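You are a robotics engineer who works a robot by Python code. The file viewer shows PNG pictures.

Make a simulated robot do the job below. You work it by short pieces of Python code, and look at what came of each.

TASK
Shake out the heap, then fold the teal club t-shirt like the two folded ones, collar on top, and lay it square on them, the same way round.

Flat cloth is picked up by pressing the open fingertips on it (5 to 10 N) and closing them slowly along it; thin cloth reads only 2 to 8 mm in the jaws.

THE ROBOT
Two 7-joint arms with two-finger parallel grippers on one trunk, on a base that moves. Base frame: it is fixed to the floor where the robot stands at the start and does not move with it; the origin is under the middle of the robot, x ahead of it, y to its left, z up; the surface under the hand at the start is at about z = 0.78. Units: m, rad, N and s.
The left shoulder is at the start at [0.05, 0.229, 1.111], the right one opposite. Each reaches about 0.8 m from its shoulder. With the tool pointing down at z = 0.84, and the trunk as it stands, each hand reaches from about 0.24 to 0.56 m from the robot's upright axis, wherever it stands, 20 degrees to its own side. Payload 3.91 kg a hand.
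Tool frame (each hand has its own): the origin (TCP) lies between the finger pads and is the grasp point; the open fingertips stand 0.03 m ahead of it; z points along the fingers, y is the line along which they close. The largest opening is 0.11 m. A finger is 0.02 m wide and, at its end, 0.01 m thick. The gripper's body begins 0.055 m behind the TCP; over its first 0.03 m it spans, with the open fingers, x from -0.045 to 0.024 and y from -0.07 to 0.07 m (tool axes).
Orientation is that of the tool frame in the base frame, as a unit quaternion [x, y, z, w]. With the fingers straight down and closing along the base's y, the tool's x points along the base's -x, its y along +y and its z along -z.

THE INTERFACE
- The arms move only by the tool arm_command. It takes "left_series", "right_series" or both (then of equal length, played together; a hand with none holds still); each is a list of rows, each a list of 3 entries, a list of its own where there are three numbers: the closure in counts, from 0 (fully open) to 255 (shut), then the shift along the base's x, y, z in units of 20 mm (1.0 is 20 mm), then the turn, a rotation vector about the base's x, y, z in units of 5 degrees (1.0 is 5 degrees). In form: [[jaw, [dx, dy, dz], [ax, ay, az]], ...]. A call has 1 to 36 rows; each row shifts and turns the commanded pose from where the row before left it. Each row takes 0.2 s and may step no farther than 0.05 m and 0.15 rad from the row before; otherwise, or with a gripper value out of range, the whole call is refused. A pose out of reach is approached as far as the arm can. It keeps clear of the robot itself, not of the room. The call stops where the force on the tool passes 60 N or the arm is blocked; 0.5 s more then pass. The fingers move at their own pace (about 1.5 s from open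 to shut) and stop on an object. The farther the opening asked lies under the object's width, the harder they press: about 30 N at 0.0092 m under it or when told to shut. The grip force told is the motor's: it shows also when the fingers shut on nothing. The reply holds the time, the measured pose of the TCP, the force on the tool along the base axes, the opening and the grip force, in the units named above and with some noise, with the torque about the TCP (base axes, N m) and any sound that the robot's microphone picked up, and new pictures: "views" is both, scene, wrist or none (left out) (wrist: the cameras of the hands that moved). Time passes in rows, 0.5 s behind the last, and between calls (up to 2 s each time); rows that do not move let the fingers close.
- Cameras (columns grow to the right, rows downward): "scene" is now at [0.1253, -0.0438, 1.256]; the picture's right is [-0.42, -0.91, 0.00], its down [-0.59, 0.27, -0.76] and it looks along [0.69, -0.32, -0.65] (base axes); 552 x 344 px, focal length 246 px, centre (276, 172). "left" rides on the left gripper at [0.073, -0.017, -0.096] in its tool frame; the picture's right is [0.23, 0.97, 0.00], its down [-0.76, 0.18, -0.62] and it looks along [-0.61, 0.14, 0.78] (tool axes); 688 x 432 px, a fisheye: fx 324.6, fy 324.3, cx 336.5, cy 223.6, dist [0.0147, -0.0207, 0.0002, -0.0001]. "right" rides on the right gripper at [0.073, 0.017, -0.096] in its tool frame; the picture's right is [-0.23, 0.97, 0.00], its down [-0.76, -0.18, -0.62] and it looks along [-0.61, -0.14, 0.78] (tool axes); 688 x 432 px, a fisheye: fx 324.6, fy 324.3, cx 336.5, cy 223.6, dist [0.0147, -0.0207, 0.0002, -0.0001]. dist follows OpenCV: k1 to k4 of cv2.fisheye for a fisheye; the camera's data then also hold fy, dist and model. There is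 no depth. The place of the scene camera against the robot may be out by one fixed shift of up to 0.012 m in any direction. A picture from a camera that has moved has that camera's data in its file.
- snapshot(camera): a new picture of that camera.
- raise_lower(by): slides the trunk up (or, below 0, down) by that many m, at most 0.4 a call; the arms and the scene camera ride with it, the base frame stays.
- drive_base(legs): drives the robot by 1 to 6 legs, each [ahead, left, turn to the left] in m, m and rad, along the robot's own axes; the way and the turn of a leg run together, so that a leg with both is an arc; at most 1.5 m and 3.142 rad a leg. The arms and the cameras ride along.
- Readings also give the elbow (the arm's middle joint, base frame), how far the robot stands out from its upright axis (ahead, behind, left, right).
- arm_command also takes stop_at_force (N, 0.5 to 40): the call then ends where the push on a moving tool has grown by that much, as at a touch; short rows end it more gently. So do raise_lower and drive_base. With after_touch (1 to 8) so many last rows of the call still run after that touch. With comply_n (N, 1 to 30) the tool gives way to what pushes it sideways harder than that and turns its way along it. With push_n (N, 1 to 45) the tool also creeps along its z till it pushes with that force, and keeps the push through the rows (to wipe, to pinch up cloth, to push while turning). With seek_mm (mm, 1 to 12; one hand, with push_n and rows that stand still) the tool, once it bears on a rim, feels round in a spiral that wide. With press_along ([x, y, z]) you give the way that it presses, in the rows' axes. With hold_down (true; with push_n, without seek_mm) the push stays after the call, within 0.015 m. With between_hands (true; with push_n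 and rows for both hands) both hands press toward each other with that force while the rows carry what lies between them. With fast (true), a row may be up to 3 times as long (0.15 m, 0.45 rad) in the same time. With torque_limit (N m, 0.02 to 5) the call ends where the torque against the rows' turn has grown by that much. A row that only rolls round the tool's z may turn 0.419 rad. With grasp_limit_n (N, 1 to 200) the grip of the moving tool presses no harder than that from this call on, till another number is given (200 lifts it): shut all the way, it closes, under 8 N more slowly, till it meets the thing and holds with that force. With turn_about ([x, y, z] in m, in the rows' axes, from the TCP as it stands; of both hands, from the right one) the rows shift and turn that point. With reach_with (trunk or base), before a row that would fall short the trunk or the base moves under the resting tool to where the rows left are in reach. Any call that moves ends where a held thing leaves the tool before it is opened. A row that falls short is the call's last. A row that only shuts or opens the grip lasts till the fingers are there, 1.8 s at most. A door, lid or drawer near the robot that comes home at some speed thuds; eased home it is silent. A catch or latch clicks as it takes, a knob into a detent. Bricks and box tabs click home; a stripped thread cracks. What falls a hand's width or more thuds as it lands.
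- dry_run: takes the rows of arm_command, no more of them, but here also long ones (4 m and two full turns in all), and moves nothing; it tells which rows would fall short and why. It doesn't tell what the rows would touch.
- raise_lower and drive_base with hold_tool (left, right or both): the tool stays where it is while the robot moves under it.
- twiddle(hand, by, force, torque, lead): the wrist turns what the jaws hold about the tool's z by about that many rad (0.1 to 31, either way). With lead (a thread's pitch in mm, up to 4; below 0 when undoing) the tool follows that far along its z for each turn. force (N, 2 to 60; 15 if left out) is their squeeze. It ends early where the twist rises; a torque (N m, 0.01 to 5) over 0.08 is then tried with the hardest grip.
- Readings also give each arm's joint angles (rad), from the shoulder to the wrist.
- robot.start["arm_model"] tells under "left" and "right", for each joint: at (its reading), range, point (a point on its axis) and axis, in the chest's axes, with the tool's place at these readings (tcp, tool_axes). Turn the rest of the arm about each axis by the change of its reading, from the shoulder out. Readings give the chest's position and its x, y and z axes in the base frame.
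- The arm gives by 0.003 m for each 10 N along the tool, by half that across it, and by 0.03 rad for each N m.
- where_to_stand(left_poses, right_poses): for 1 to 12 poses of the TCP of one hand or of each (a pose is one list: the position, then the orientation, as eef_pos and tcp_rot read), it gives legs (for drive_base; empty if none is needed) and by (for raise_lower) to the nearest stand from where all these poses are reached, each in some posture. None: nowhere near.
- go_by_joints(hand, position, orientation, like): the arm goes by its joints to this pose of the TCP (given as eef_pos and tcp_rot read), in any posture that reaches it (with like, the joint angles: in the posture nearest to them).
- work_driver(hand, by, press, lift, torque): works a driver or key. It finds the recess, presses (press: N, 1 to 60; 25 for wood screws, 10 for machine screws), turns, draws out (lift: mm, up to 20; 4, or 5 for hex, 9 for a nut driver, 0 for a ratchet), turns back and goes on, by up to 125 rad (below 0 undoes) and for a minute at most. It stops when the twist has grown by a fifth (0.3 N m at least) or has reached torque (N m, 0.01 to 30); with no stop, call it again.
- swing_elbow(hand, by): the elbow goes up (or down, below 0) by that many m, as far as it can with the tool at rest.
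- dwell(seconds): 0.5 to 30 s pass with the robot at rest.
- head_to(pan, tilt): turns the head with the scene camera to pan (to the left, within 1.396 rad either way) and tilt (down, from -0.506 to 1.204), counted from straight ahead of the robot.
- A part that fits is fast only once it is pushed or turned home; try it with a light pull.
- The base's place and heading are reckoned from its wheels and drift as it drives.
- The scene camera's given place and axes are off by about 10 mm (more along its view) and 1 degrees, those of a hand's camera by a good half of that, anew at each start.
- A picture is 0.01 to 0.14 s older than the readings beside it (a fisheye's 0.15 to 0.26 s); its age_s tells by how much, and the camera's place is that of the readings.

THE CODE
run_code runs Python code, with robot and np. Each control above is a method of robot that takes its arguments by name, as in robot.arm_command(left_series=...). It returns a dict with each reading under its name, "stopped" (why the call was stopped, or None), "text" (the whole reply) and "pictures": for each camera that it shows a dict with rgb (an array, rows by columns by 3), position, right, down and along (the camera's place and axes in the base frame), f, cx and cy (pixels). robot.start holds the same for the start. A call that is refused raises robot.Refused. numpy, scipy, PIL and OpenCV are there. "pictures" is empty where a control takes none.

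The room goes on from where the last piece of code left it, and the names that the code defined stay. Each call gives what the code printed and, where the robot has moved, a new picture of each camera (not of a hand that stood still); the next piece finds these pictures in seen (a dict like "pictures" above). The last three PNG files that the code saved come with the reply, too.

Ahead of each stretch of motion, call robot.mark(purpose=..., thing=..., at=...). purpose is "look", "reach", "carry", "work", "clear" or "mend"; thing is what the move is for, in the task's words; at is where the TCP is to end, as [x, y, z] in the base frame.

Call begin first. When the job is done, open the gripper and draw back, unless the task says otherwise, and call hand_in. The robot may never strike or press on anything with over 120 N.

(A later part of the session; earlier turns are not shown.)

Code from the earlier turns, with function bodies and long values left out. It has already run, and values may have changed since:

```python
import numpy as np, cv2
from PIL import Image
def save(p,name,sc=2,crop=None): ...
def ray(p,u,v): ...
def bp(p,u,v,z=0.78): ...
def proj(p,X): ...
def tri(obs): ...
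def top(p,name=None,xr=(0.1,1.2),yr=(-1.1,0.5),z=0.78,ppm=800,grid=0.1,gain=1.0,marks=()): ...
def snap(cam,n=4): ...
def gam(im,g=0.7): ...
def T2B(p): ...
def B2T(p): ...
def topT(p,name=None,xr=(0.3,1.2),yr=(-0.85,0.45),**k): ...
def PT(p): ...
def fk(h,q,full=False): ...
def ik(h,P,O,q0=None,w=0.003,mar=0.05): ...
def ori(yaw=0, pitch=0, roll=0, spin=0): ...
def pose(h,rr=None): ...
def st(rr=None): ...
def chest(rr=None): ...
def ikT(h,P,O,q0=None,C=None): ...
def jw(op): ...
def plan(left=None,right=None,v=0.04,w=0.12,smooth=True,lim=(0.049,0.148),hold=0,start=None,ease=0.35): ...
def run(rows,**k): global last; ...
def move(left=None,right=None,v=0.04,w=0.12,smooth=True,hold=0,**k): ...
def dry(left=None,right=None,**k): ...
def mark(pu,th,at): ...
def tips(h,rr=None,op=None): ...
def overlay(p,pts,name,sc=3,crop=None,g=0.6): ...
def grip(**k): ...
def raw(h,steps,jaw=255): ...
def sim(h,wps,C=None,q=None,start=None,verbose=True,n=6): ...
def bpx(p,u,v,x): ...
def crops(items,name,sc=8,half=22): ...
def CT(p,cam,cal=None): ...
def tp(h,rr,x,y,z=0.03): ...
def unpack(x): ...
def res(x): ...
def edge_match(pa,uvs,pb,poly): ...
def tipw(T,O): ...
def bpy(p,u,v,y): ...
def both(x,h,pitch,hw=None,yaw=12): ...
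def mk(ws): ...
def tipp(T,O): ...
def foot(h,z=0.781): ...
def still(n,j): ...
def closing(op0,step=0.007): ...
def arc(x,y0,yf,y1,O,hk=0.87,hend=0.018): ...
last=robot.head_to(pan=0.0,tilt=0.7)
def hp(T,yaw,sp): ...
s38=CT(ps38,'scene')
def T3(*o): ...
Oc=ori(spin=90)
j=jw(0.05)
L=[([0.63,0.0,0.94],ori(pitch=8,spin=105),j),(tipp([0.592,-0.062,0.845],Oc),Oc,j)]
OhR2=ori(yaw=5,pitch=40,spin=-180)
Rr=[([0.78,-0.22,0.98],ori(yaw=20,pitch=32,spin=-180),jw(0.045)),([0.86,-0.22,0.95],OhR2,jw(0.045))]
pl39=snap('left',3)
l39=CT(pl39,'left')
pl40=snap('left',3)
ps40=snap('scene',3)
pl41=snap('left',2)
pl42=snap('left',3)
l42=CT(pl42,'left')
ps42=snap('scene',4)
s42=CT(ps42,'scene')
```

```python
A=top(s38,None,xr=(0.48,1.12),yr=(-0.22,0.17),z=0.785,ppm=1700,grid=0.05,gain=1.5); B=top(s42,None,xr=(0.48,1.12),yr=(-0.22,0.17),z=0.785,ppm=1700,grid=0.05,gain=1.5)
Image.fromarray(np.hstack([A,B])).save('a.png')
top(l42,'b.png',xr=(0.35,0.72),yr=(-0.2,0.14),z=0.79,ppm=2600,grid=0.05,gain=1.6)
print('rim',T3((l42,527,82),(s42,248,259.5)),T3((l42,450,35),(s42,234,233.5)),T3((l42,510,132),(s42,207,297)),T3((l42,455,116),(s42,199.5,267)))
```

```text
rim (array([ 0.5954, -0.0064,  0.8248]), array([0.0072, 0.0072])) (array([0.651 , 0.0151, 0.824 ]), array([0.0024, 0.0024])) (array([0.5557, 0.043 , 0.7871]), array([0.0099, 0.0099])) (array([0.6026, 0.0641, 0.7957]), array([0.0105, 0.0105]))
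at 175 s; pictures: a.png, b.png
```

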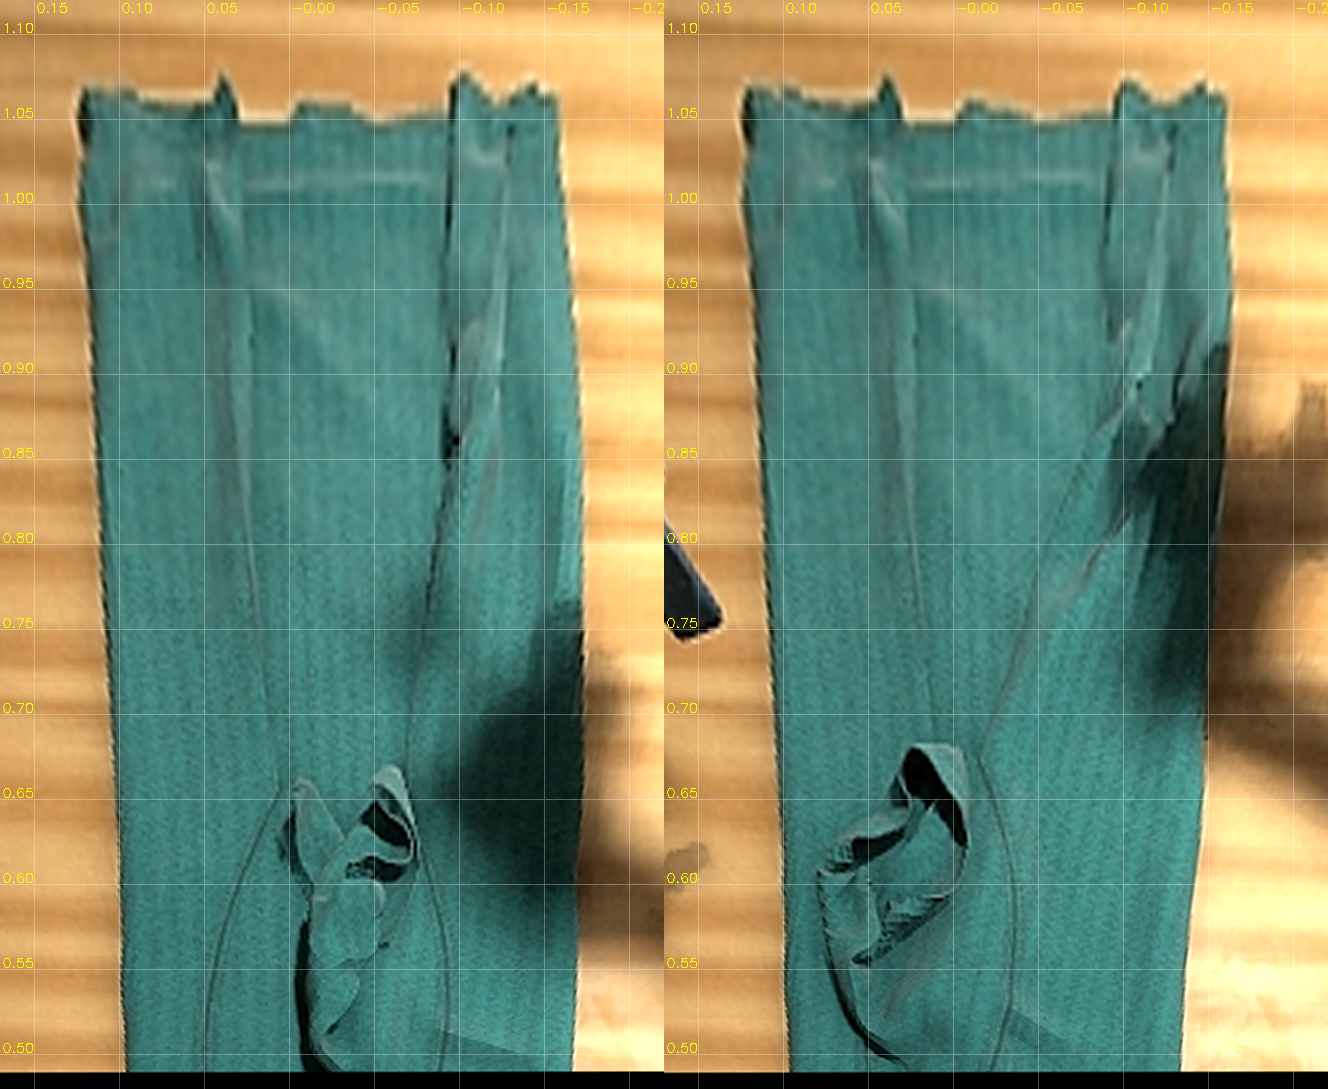

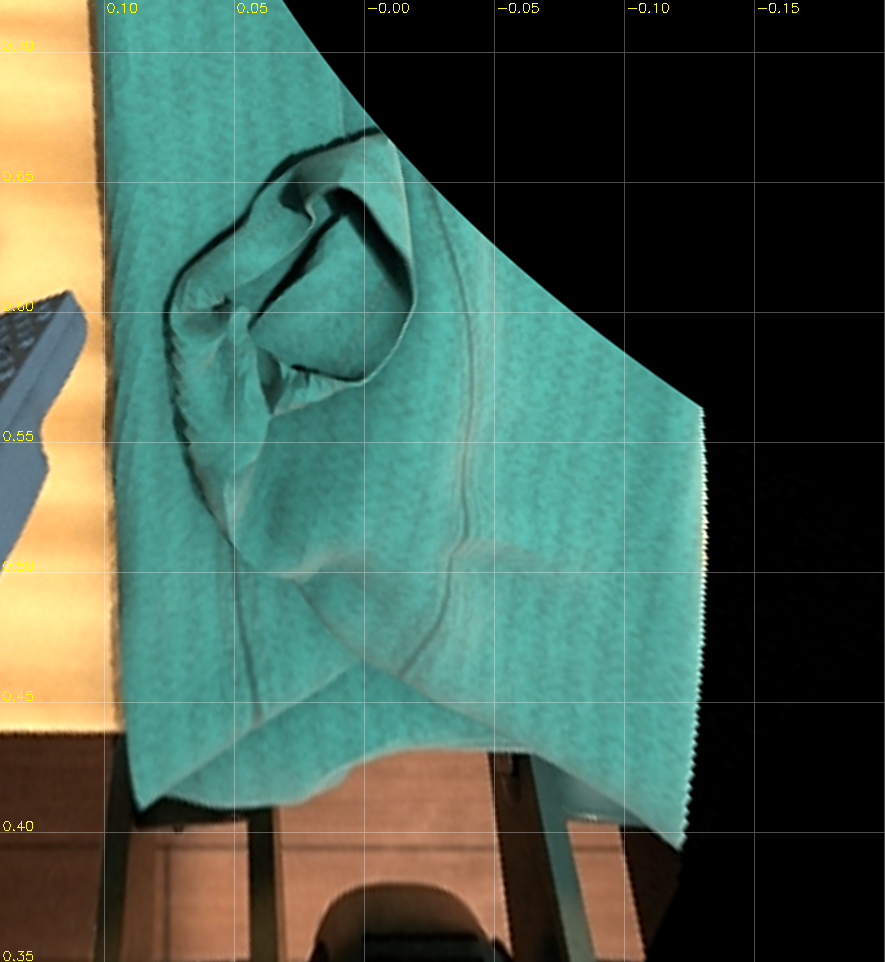

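```python
Oq=ori(pitch=10,spin=-180); j=jw(0.03)
Rr=[([0.72,-0.08,0.94],ori(pitch=25,spin=-180),j),(tipp([0.59,0.045,0.845],Oq),Oq,j)]
OhL2=ori(yaw=-5,pitch=40,spin=180)
L=[([0.76,0.22,0.97],ori(pitch=25,spin=150),jw(0.045)),([0.86,0.24,0.96],OhL2,jw(0.045))]
sim('right',[w[:2] for w in Rr]+[(tipp([0.59,0.045,0.797],Oq),Oq),(tipp([0.555,-0.17,1.0],ori(pitch=25,spin=-180)),ori(pitch=25,spin=-180)),(tipp([0.555,0.045,0.80],Oq),Oq)]); dry(left=L,right=Rr)
mark('mend','the right sleeve',[0.59,0.045,0.827])
move(left=L,right=Rr); st()
pr43=snap('right',4); a43=CT(pr43,'right'); ps43=snap('scene',2)
overlay(a43,foot('right',0.797),'a.png',4,(170,20,500,310),0.7)
```

```text
right [ 0.72 -0.08  0.94] [ 1.63  0.38 -1.45  1.85 -1.91  1.65  1.43] err 0.0 0.0
right [0.58 0.04 0.87] [ 1.51 -0.02 -1.49  1.8  -1.79  1.71  1.8 ] err 0.0 0.0
right [0.58 0.04 0.83] [ 1.43 -0.02 -1.58  1.79 -1.88  1.64  1.8 ] err 0.0 0.0
right [ 0.54 -0.17  1.03] [ 1.79  0.63 -1.07  2.45 -1.4   1.94  1.81] err 0.0 0.0
right [0.55 0.04 0.83] [ 1.44 -0.04 -1.59  1.89 -1.86  1.66  1.92] err 0.0 0.0
12 rows
every row is in reach
t 177.5 stopped None chest [ 0.247 -0.048  1.051]
left [0.8603 0.2405 0.9592] z [ 0.64 -0.05 -0.77] y [-0.08 -1.    0.  ] F [-0.7 -0.2  0.1] open 0.0447 grip 0.1 q [ 1.78  0.94 -1.69  1.62 -1.87  1.05  0.69] elb [0.49 0.42 1.09]
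right [0.5845 0.0452 0.8742] z [ 0.17 -0.   -0.99] y [-0.01 -1.    0.  ] F [0.  0.  0.2] open 0.0308 grip 0.1 q [ 1.52 -0.03 -1.49  1.8  -1.78  1.7   1.81] elb [ 0.61 -0.25  1.04]
at 177 s; pictures: scene, right, left, a.png
```

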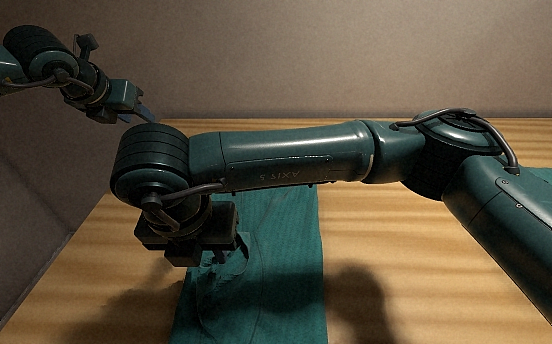

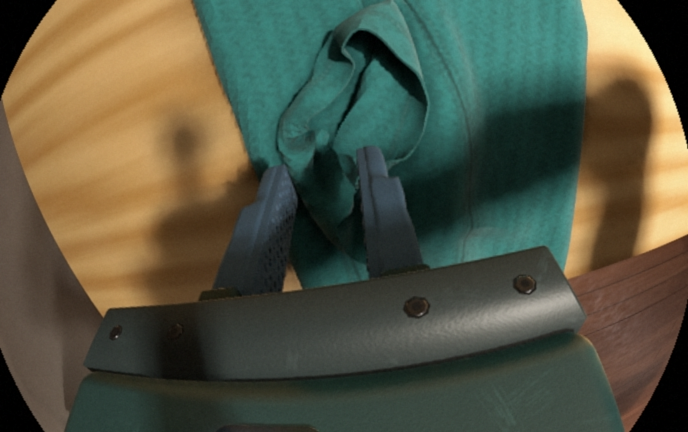

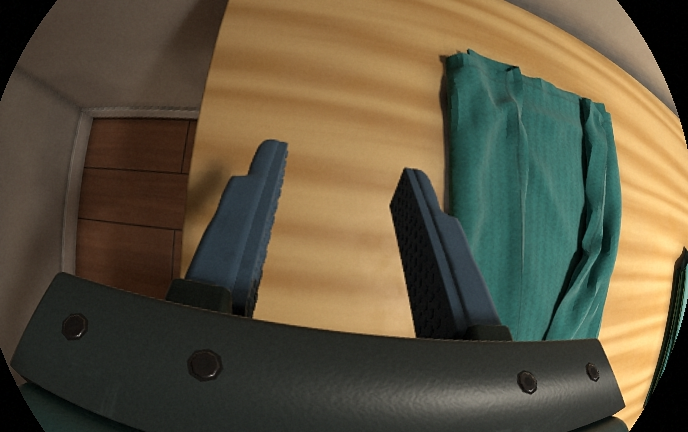

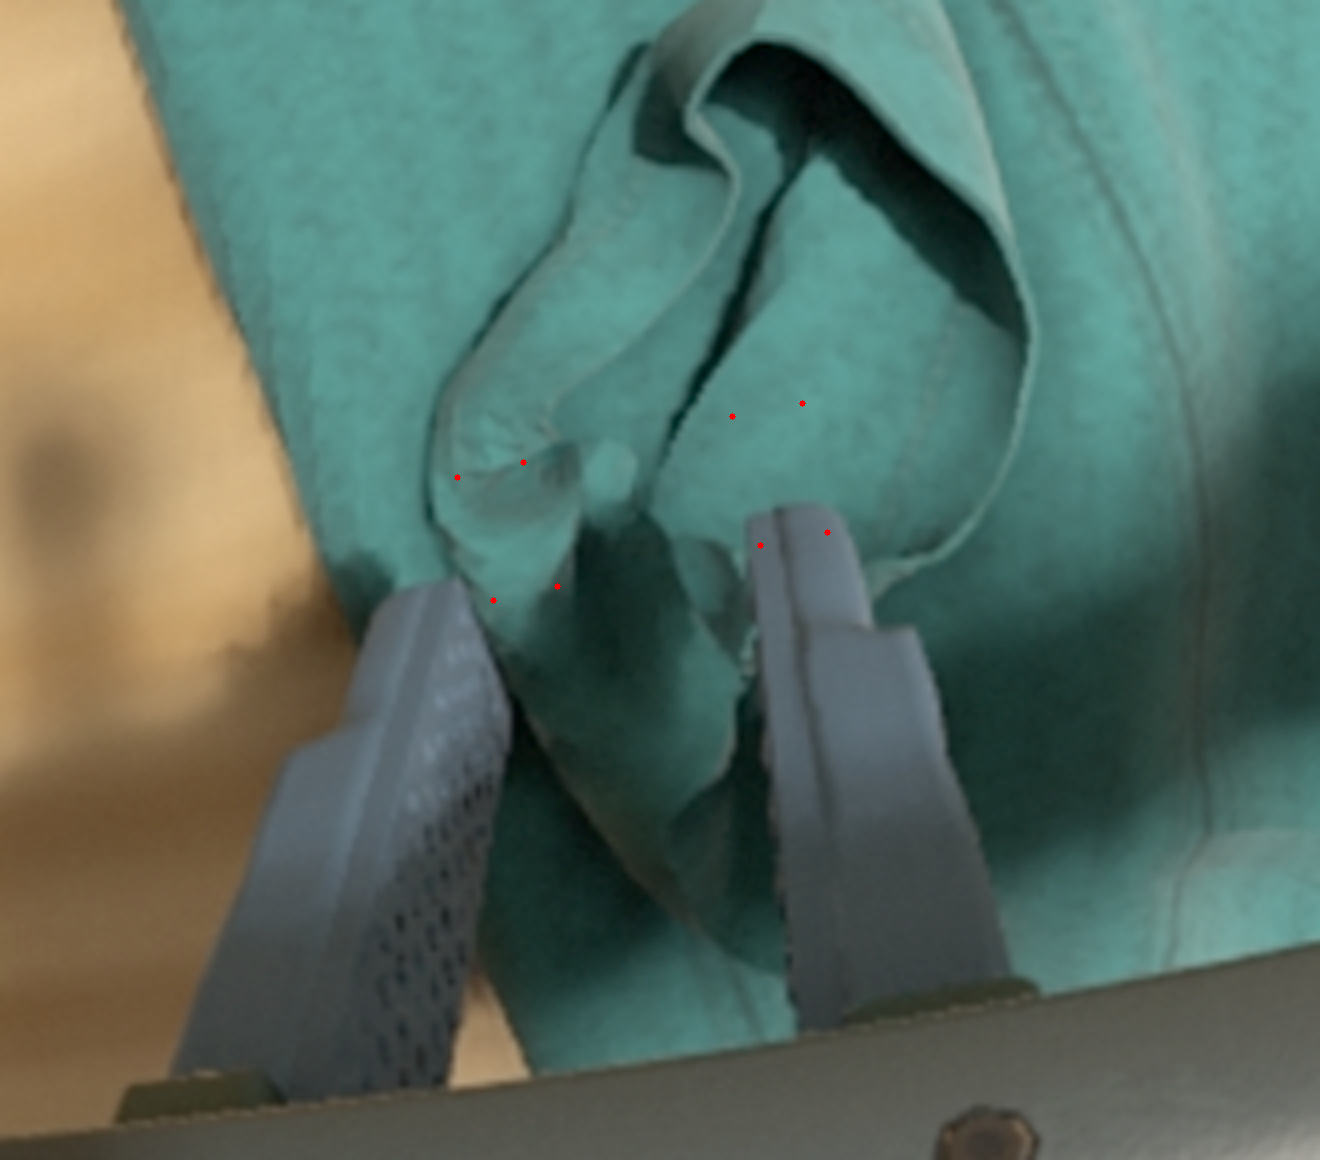

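```python
save(gam(pl42['rgb'],0.6),'a.png',8,(410,0,560,190))
print(T3((a43,322.5,134),(s42,215,269.5)), T3((a43,322.5,134),(l42,467,112)))
print('rim R',T3((a43,428,105),(l42,527,85)), 'far',T3((a43,360,29),(l42,452,33)), 'ldent',T3((a43,343,49),(l42,446,45)))
print('knot',T3((a43,357,186),(l42,510,132)))
```

```text
(array([0.5967, 0.0476, 0.7938]), array([0.0006, 0.0006])) (array([0.5961, 0.0477, 0.7852]), array([0.0022, 0.0022]))
rim R (array([0.621 , 0.0097, 0.8933]), array([0.0042, 0.0042])) far (array([0.6502, 0.0128, 0.8193]), array([0.0027, 0.0027])) ldent (array([0.644 , 0.0215, 0.8008]), array([0.0045, 0.0045]))
knot (array([0.5583, 0.0348, 0.7873]), array([0.0014, 0.0014]))
at 177 s; pictures: a.png
```

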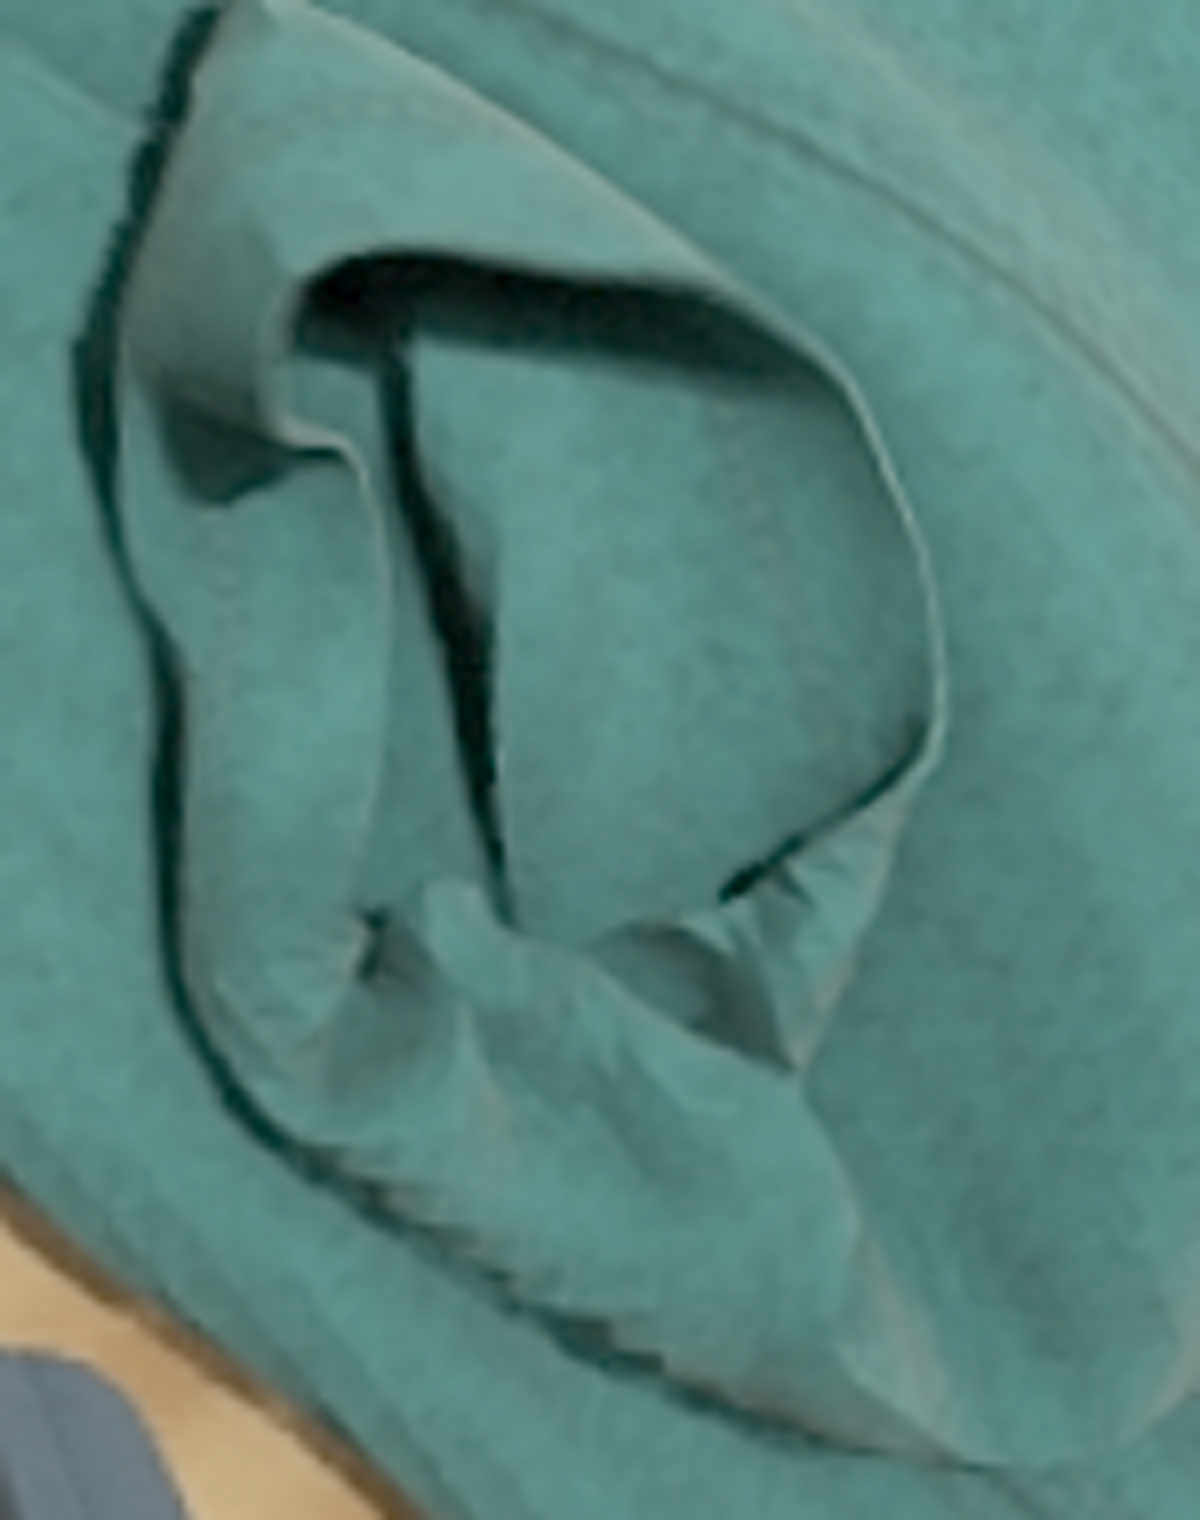

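```python
poly=[(452,32),(470,32),(498,35),(514,45),(524,65),(527.5,85),(526,95),(520,105)]
edge_match(a43,[(375,33),(400,55),(419,75),(427,97),(427,115),(420,140),(406,158)],l42,poly)
poly=[(236,234),(243,242),(248,251),(248.5,260),(245,269),(239,275)]
edge_match(a43,[(400,55),(419,75),(427,97),(427,115),(420,140),(406,158)],s42,poly)
```

```text
(375, 33) [526.3  78.3] [0.6394 0.0187 0.9294] 0.0
(400, 55) [472.9  32.3] [ 0.6324 -0.0071  0.7757] 0.0
(419, 75) [520.2  57.3] [0.6273 0.0034 0.8778] 0.0
(427, 97) [518.9  54.7] [ 0.6126 -0.0074  0.8322] 0.0
(427, 115) [522.5  61.9] [ 0.5993 -0.0105  0.8098] 0.0
(420, 140) [453.4  32. ] [0.718  0.0687 1.2563] 0.0
(406, 158) [525.8  95.3] [0.5666 0.001  0.7785] 0.0
(400, 55) [248.3 255.6] [ 0.6324 -0.0066  0.7787] 0.0
(419, 75) [246.3 248. ] [ 0.6221 -0.0077  0.8206] 0.0
(427, 97) [248.4 257.5] [ 0.6092 -0.0117  0.8116] 0.0
(427, 115) [237.1 235.2] [0.6128 0.0017 0.8714] 0.0
(420, 140) [243.2 270.8] [ 0.5861 -0.0048  0.8093] 0.0
(406, 158) [239. 275.] [0.5781 0.0028 0.8099] 0.0018
at 177 s; pictures: none, as the robot has not moved
```

```python
move(right=[(tipp([0.603,-0.006,0.835],Oq),Oq,j),(tipp([0.607,-0.009,0.796],Oq),Oq,j)],v=0.02); st()
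pr44=snap('right',2)
run({'right_series':still(1,255)},grasp_limit_n=200); st()
pr45=snap('right',2)
save(np.hstack([gam(pr44['rgb'],0.7)[20:300,180:480],gam(pr45['rgb'],0.7)[20:300,180:480]]),'a.png',2.5)
```

```text
t 178.9 stopped None chest [ 0.247 -0.048  1.051]
left [0.86  0.24  0.959] z [ 0.64 -0.05 -0.77] y [-0.08 -1.   -0.  ] F [-0.6  0.2  0.2] open 0.0447 grip 0.1 q [ 1.78  0.94 -1.69  1.62 -1.87  1.05  0.69] elb [0.49 0.42 1.09]
right [ 0.6015 -0.0091  0.8256] z [ 0.17  0.01 -0.99] y [ 0.   -1.   -0.01] F [-0.1 -0.   0.4] open 0.0308 grip 0.1 q [ 1.43  0.17 -1.57  1.92 -1.88  1.62  1.74] elb [ 0.6  -0.31  1.01]
t 184.3 stopped None chest [ 0.247 -0.048  1.051]
left [0.86  0.24  0.959] z [ 0.64 -0.05 -0.77] y [-0.08 -1.   -0.  ] F [-0.5  0.2  0.1] open 0.0447 grip 0.0 q [ 1.78  0.94 -1.69  1.62 -1.87  1.05  0.69] elb [0.49 0.42 1.09]
right [ 0.6015 -0.0092  0.8258] z [ 0.17  0.01 -0.99] y [ 0.   -1.   -0.01] F [-0.1 -0.2  0.3] open 0.0044 grip 8.4 q [ 1.43  0.17 -1.57  1.92 -1.88  1.62  1.74] elb [ 0.6  -0.31  1.01]
at 184 s; pictures: scene, right, a.png
```

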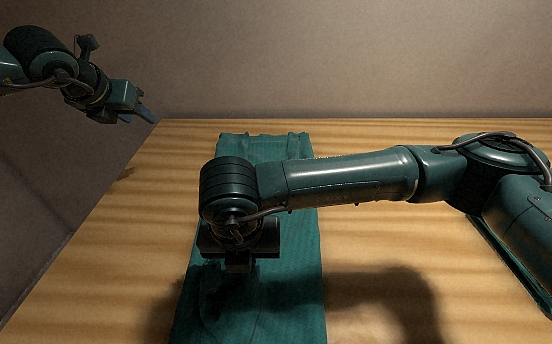

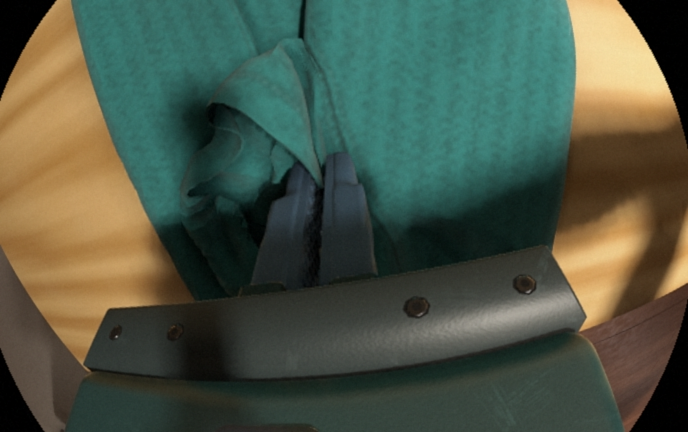

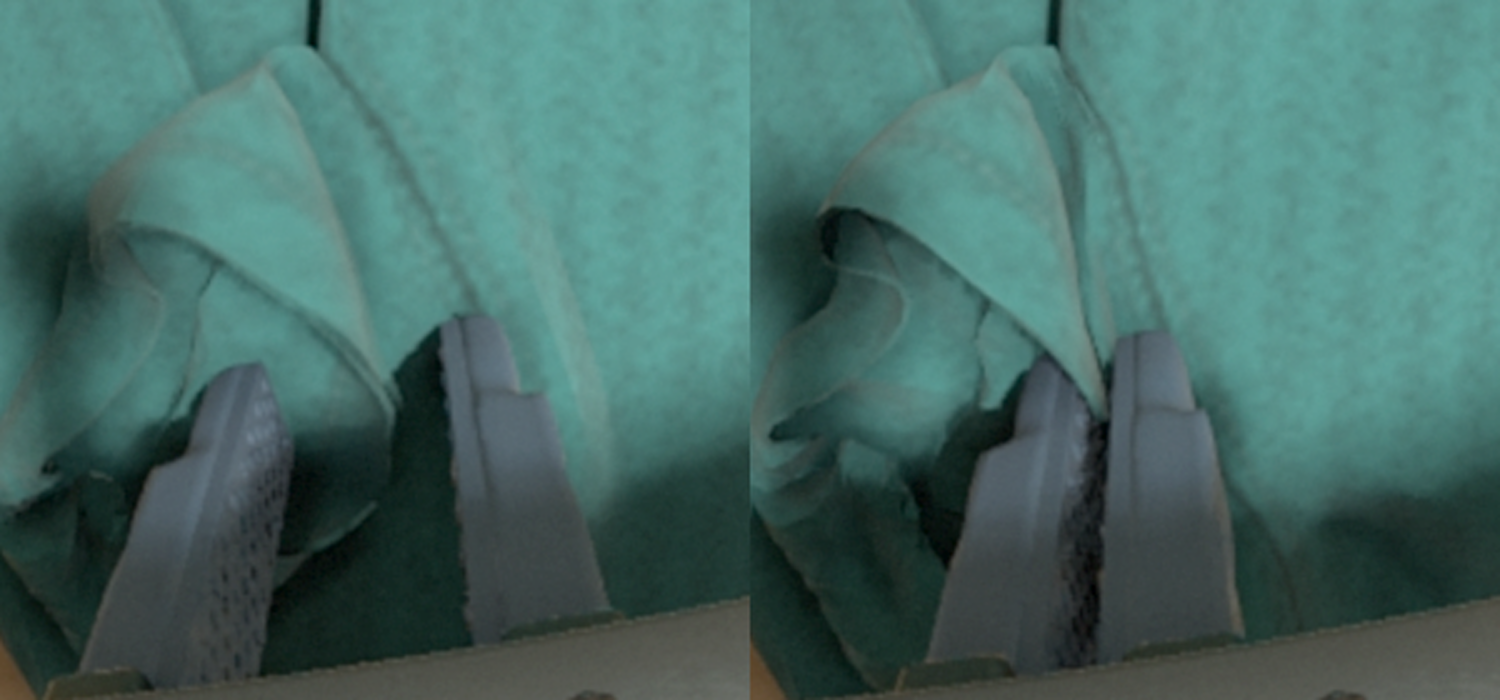

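```python
print(last['text'])
move(right=[(tipp([0.606,-0.03,0.83],Oq),Oq),(tipp([0.605,-0.07,0.855],Oq),Oq)],v=0.02); st()
pr46=snap('right',3); ps46=snap('scene',3); pl46=snap('left',2)
save(gam(pr46['rgb'],0.7),'a.png',2); save(gam(ps46['rgb'],0.55),'b.png',5,(150,180,370,344))
```

```text
t: 184.3
left_eef_pos: [0.8928, 0.0077, 0.959]
left_tcp_rot: [0.926, -0.162, 0.336, 0.058]
left_ft_force: [-0.4, 0.3, 0.1]
left_mean force: [-0.46, 0.24, 0.03]
left_torque: [-0.02, -0.04, -0.02]
left_opening: 0.0447
left_grip_force: 0.0
left_joint angles: [1.777, 0.942, -1.686, 1.618, -1.871, 1.049, 0.691]
left_elbow: [0.584, 0.2778, 1.0891]
right_eef_pos: [0.5783, -0.1656, 0.8258]
right_tcp_rot: [0.988, -0.129, 0.086, 0.008]
right_ft_force: [-0.2, -0.2, 0.3]
right_mean force: [-0.17, -0.18, 0.35]
right_torque: [-0.01, -0.02, 0.0]
right_opening: 0.0044
right_grip_force: 8.4
right_joint angles: [1.431, 0.171, -1.569, 1.923, -1.878, 1.62, 1.744]
right_elbow: [0.5021, -0.4562, 1.0081]
right joints allow a turn about the tool's z of: [1.396, -4.712]
trunk travel left (down, up): [-0.271, 0.232]
robot x, y, heading: [0.228, -0.1084, -0.259]
stands out: [0.64, 0.3, 0.53, 0.31]
chest position: [0.2264, -0.1108, 1.0506]
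chest axes: [[0.966, -0.2587, 0.0], [0.2587, 0.966, 0.0], [0.0, 0.0, 1.0]]
head pan, tilt: [0.0, 0.7]
t 185.8 stopped None chest [ 0.248 -0.048  1.055]
left [0.8601 0.2402 0.9585] z [ 0.64 -0.05 -0.77] y [-0.08 -1.   -0.  ] F [-0.4  0.1 -0.2] open 0.0447 grip 0.0 q [ 1.77  0.94 -1.69  1.62 -1.88  1.04  0.7 ] elb [0.49 0.42 1.09]
right [ 0.5996 -0.0697  0.8842] z [ 0.17 -0.   -0.98] y [ 0. -1.  0.] F [-0.1  0.2 -0.2] open 0.0044 grip 8.1 q [ 1.52  0.36 -1.47  2.09 -1.74  1.7   1.71] elb [ 0.59 -0.37  1.04]
at 186 s; pictures: scene, right, a.png, b.png
```

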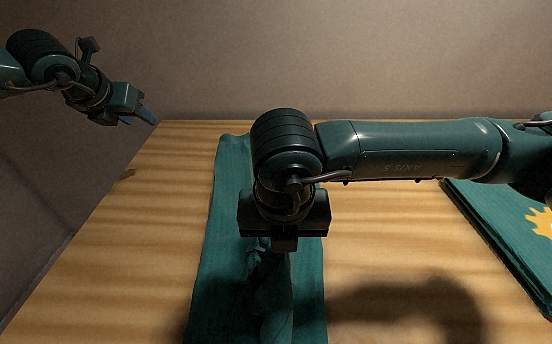

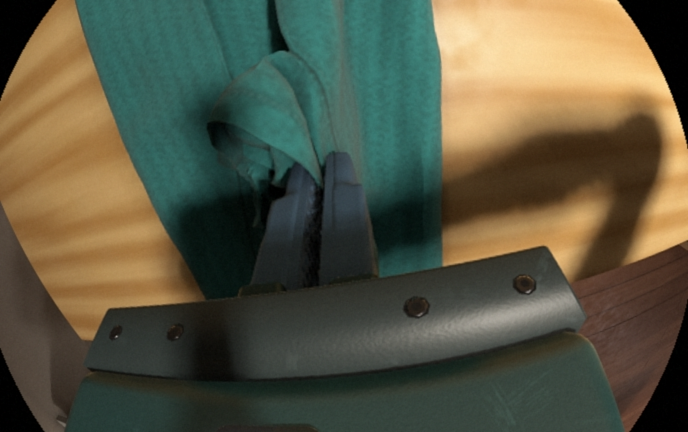

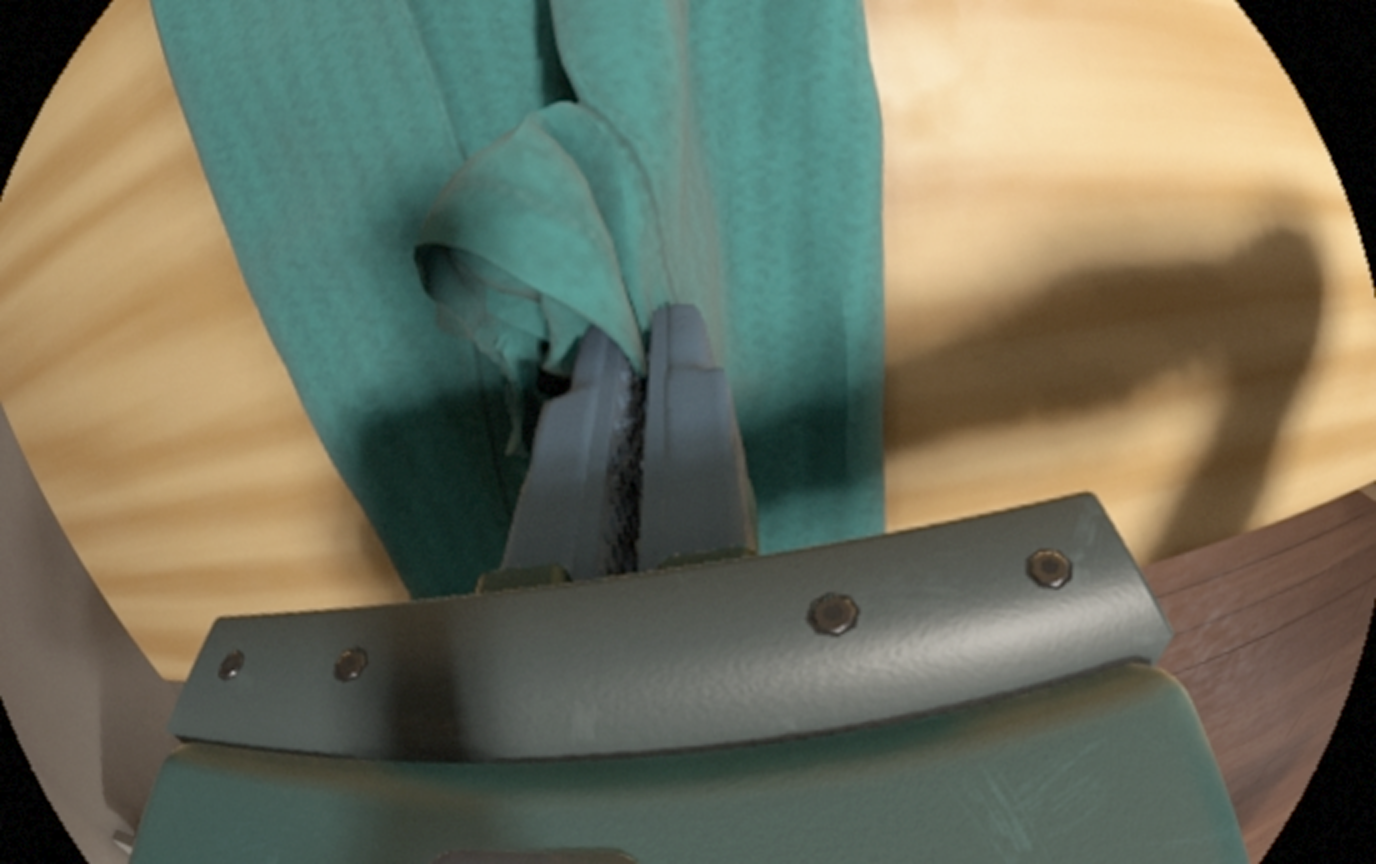

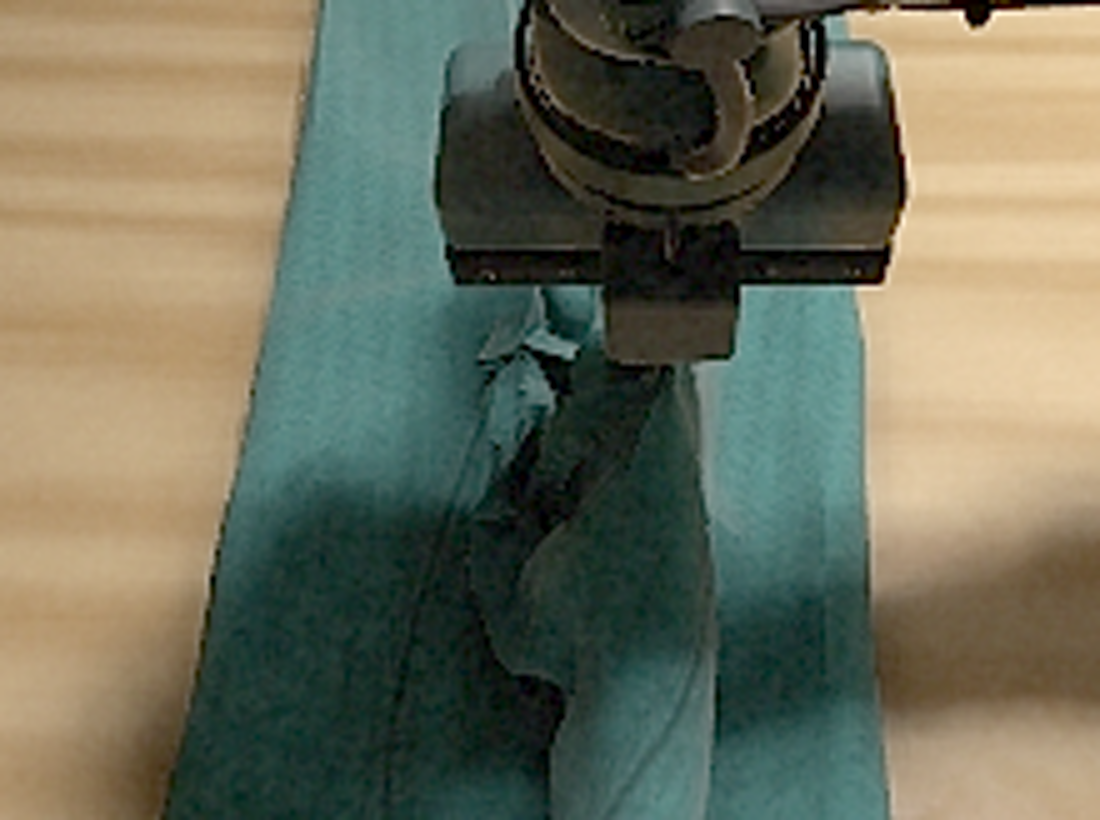

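```python
mark('mend','the right sleeve',[0.595,-0.26,0.83])
move(right=[(tipp([0.60,-0.15,0.875],Oq),Oq),(tipp([0.597,-0.22,0.845],Oq),Oq),(tipp([0.597,-0.258,0.805],Oq),Oq)],v=0.025); st()
pr47=snap('right',3); ps47=snap('scene',3); a47=CT(pr47,'right'); s47=CT(ps47,'scene')
save(gam(pr47['rgb'],0.7),'a.png',2); save(gam(ps47['rgb'],0.55),'b.png',4,(150,110,450,344))
```

```text
t 188.3 stopped None chest [ 0.247 -0.048  1.055]
left [0.8599 0.24   0.9594] z [ 0.64 -0.05 -0.77] y [-0.08 -1.   -0.  ] F [-0.5 -0.2  0. ] open 0.0447 grip 0.1 q [ 1.77  0.94 -1.69  1.62 -1.88  1.04  0.7 ] elb [0.49 0.42 1.09]
right [ 0.5919 -0.2582  0.8347] z [ 0.17  0.   -0.98] y [-0. -1. -0.] F [0.1 0.3 0. ] open 0.0044 grip 9.2 q [ 1.34  1.09 -1.46  2.38 -1.88  1.53  1.3 ] elb [ 0.46 -0.54  1.02]
at 189 s; pictures: scene, right, a.png, b.png
```

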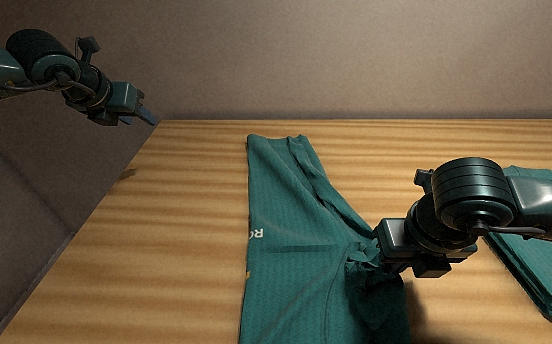

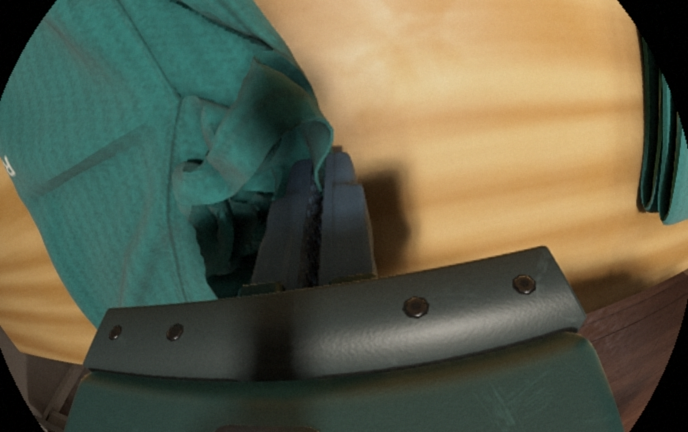

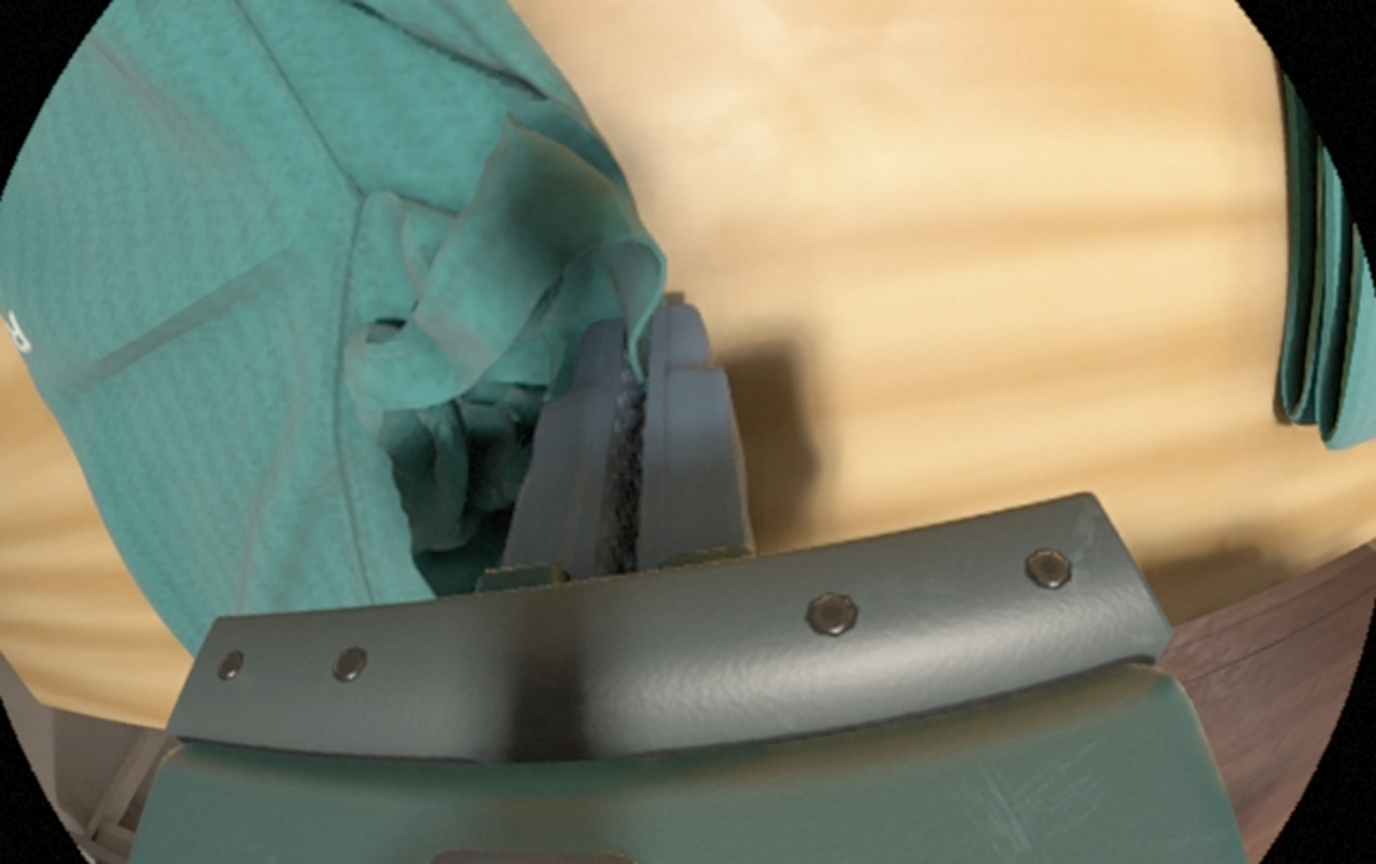

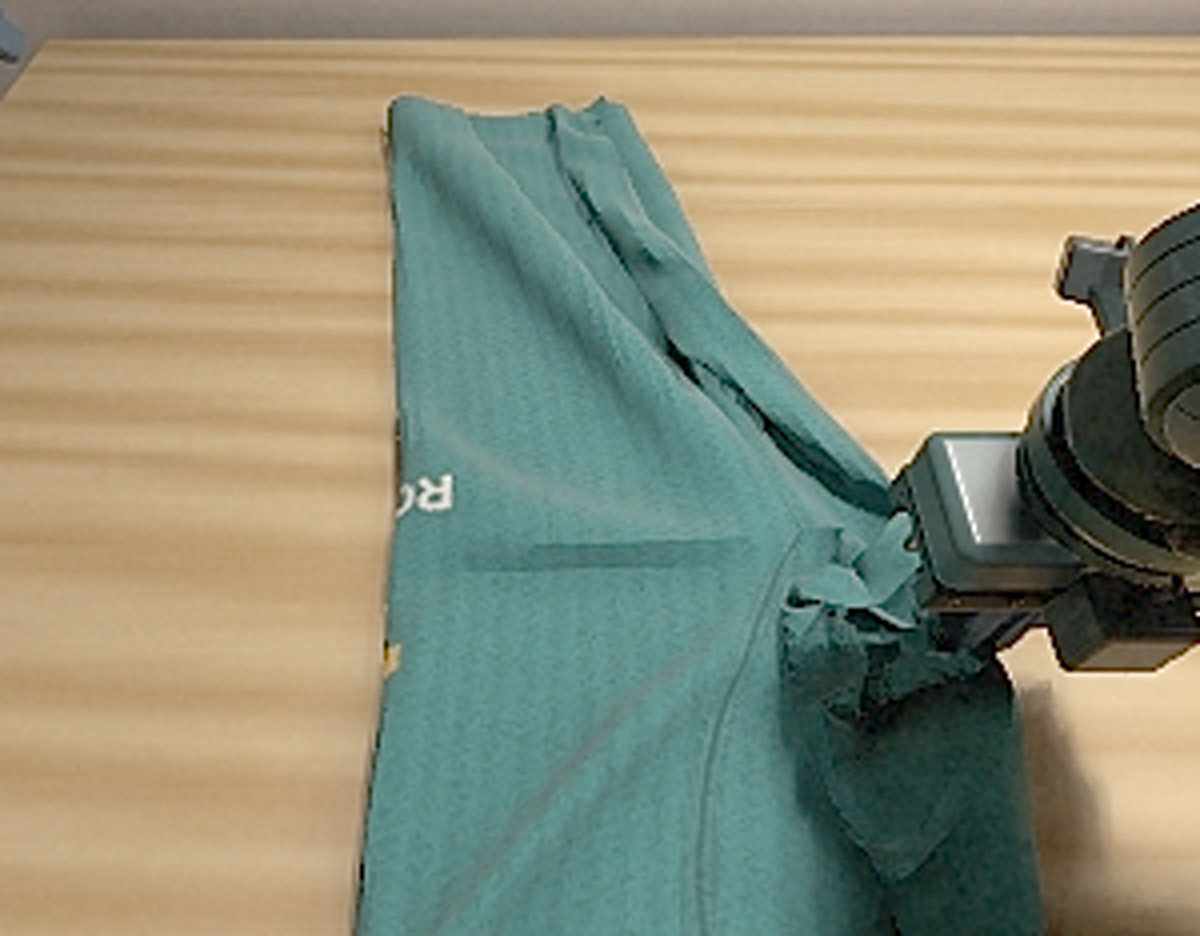

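```python
PR,OR=pose('right'); j=jw(0.03)
mark('mend','the sleeves',[0.62,-0.36,0.95])
run({'right_series':still(1,j)}); st()
move(right=[(PR+[0,-0.004,0.05],OR,j),([0.66,-0.33,0.98],ori(yaw=35,pitch=22,spin=-180),j)]); st()
pr48=snap('right',4); ps48=snap('scene',4); pl48=snap('left',2); a48=CT(pr48,'right'); s48=CT(ps48,'scene')
save(gam(pr48['rgb'],0.7),'a.png',2); save(gam(ps48['rgb'],0.55),'b.png',5,(220,170,450,344))
top(a48,'c.png',xr=(0.35,0.75),yr=(-0.35,0.1),z=0.795,ppm=2600,grid=0.05,gain=1.4)
```

```text
t 189.3 stopped None chest [ 0.247 -0.048  1.055]
left [0.8599 0.2399 0.9594] z [ 0.64 -0.05 -0.77] y [-0.08 -1.   -0.  ] F [-0.5 -0.  -0.2] open 0.0447 grip 0.1 q [ 1.77  0.94 -1.69  1.62 -1.88  1.04  0.7 ] elb [0.49 0.42 1.09]
right [ 0.5919 -0.2581  0.835 ] z [ 0.18  0.   -0.98] y [-0. -1. -0.] F [-0.1 -0.1  0. ] open 0.0304 grip 0.1 q [ 1.34  1.09 -1.46  2.38 -1.88  1.54  1.3 ] elb [ 0.46 -0.54  1.02]
t 191.3 stopped None chest [ 0.247 -0.048  1.055]
left [0.8599 0.24   0.9594] z [ 0.64 -0.05 -0.77] y [-0.08 -1.   -0.  ] F [-0.4  0.1  0.2] open 0.0447 grip 0.1 q [ 1.77  0.94 -1.69  1.62 -1.88  1.04  0.7 ] elb [0.49 0.42 1.09]
right [ 0.66   -0.3304  0.9803] z [ 0.3   0.22 -0.93] y [ 0.57 -0.82 -0.  ] F [-0.1  0.2  0.1] open 0.0304 grip 0.1 q [ 1.52  1.3  -1.15  2.12 -1.47  1.52  0.22] elb [ 0.4  -0.57  1.06]
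at 191 s; pictures: scene, right, a.png, b.png, c.png
```

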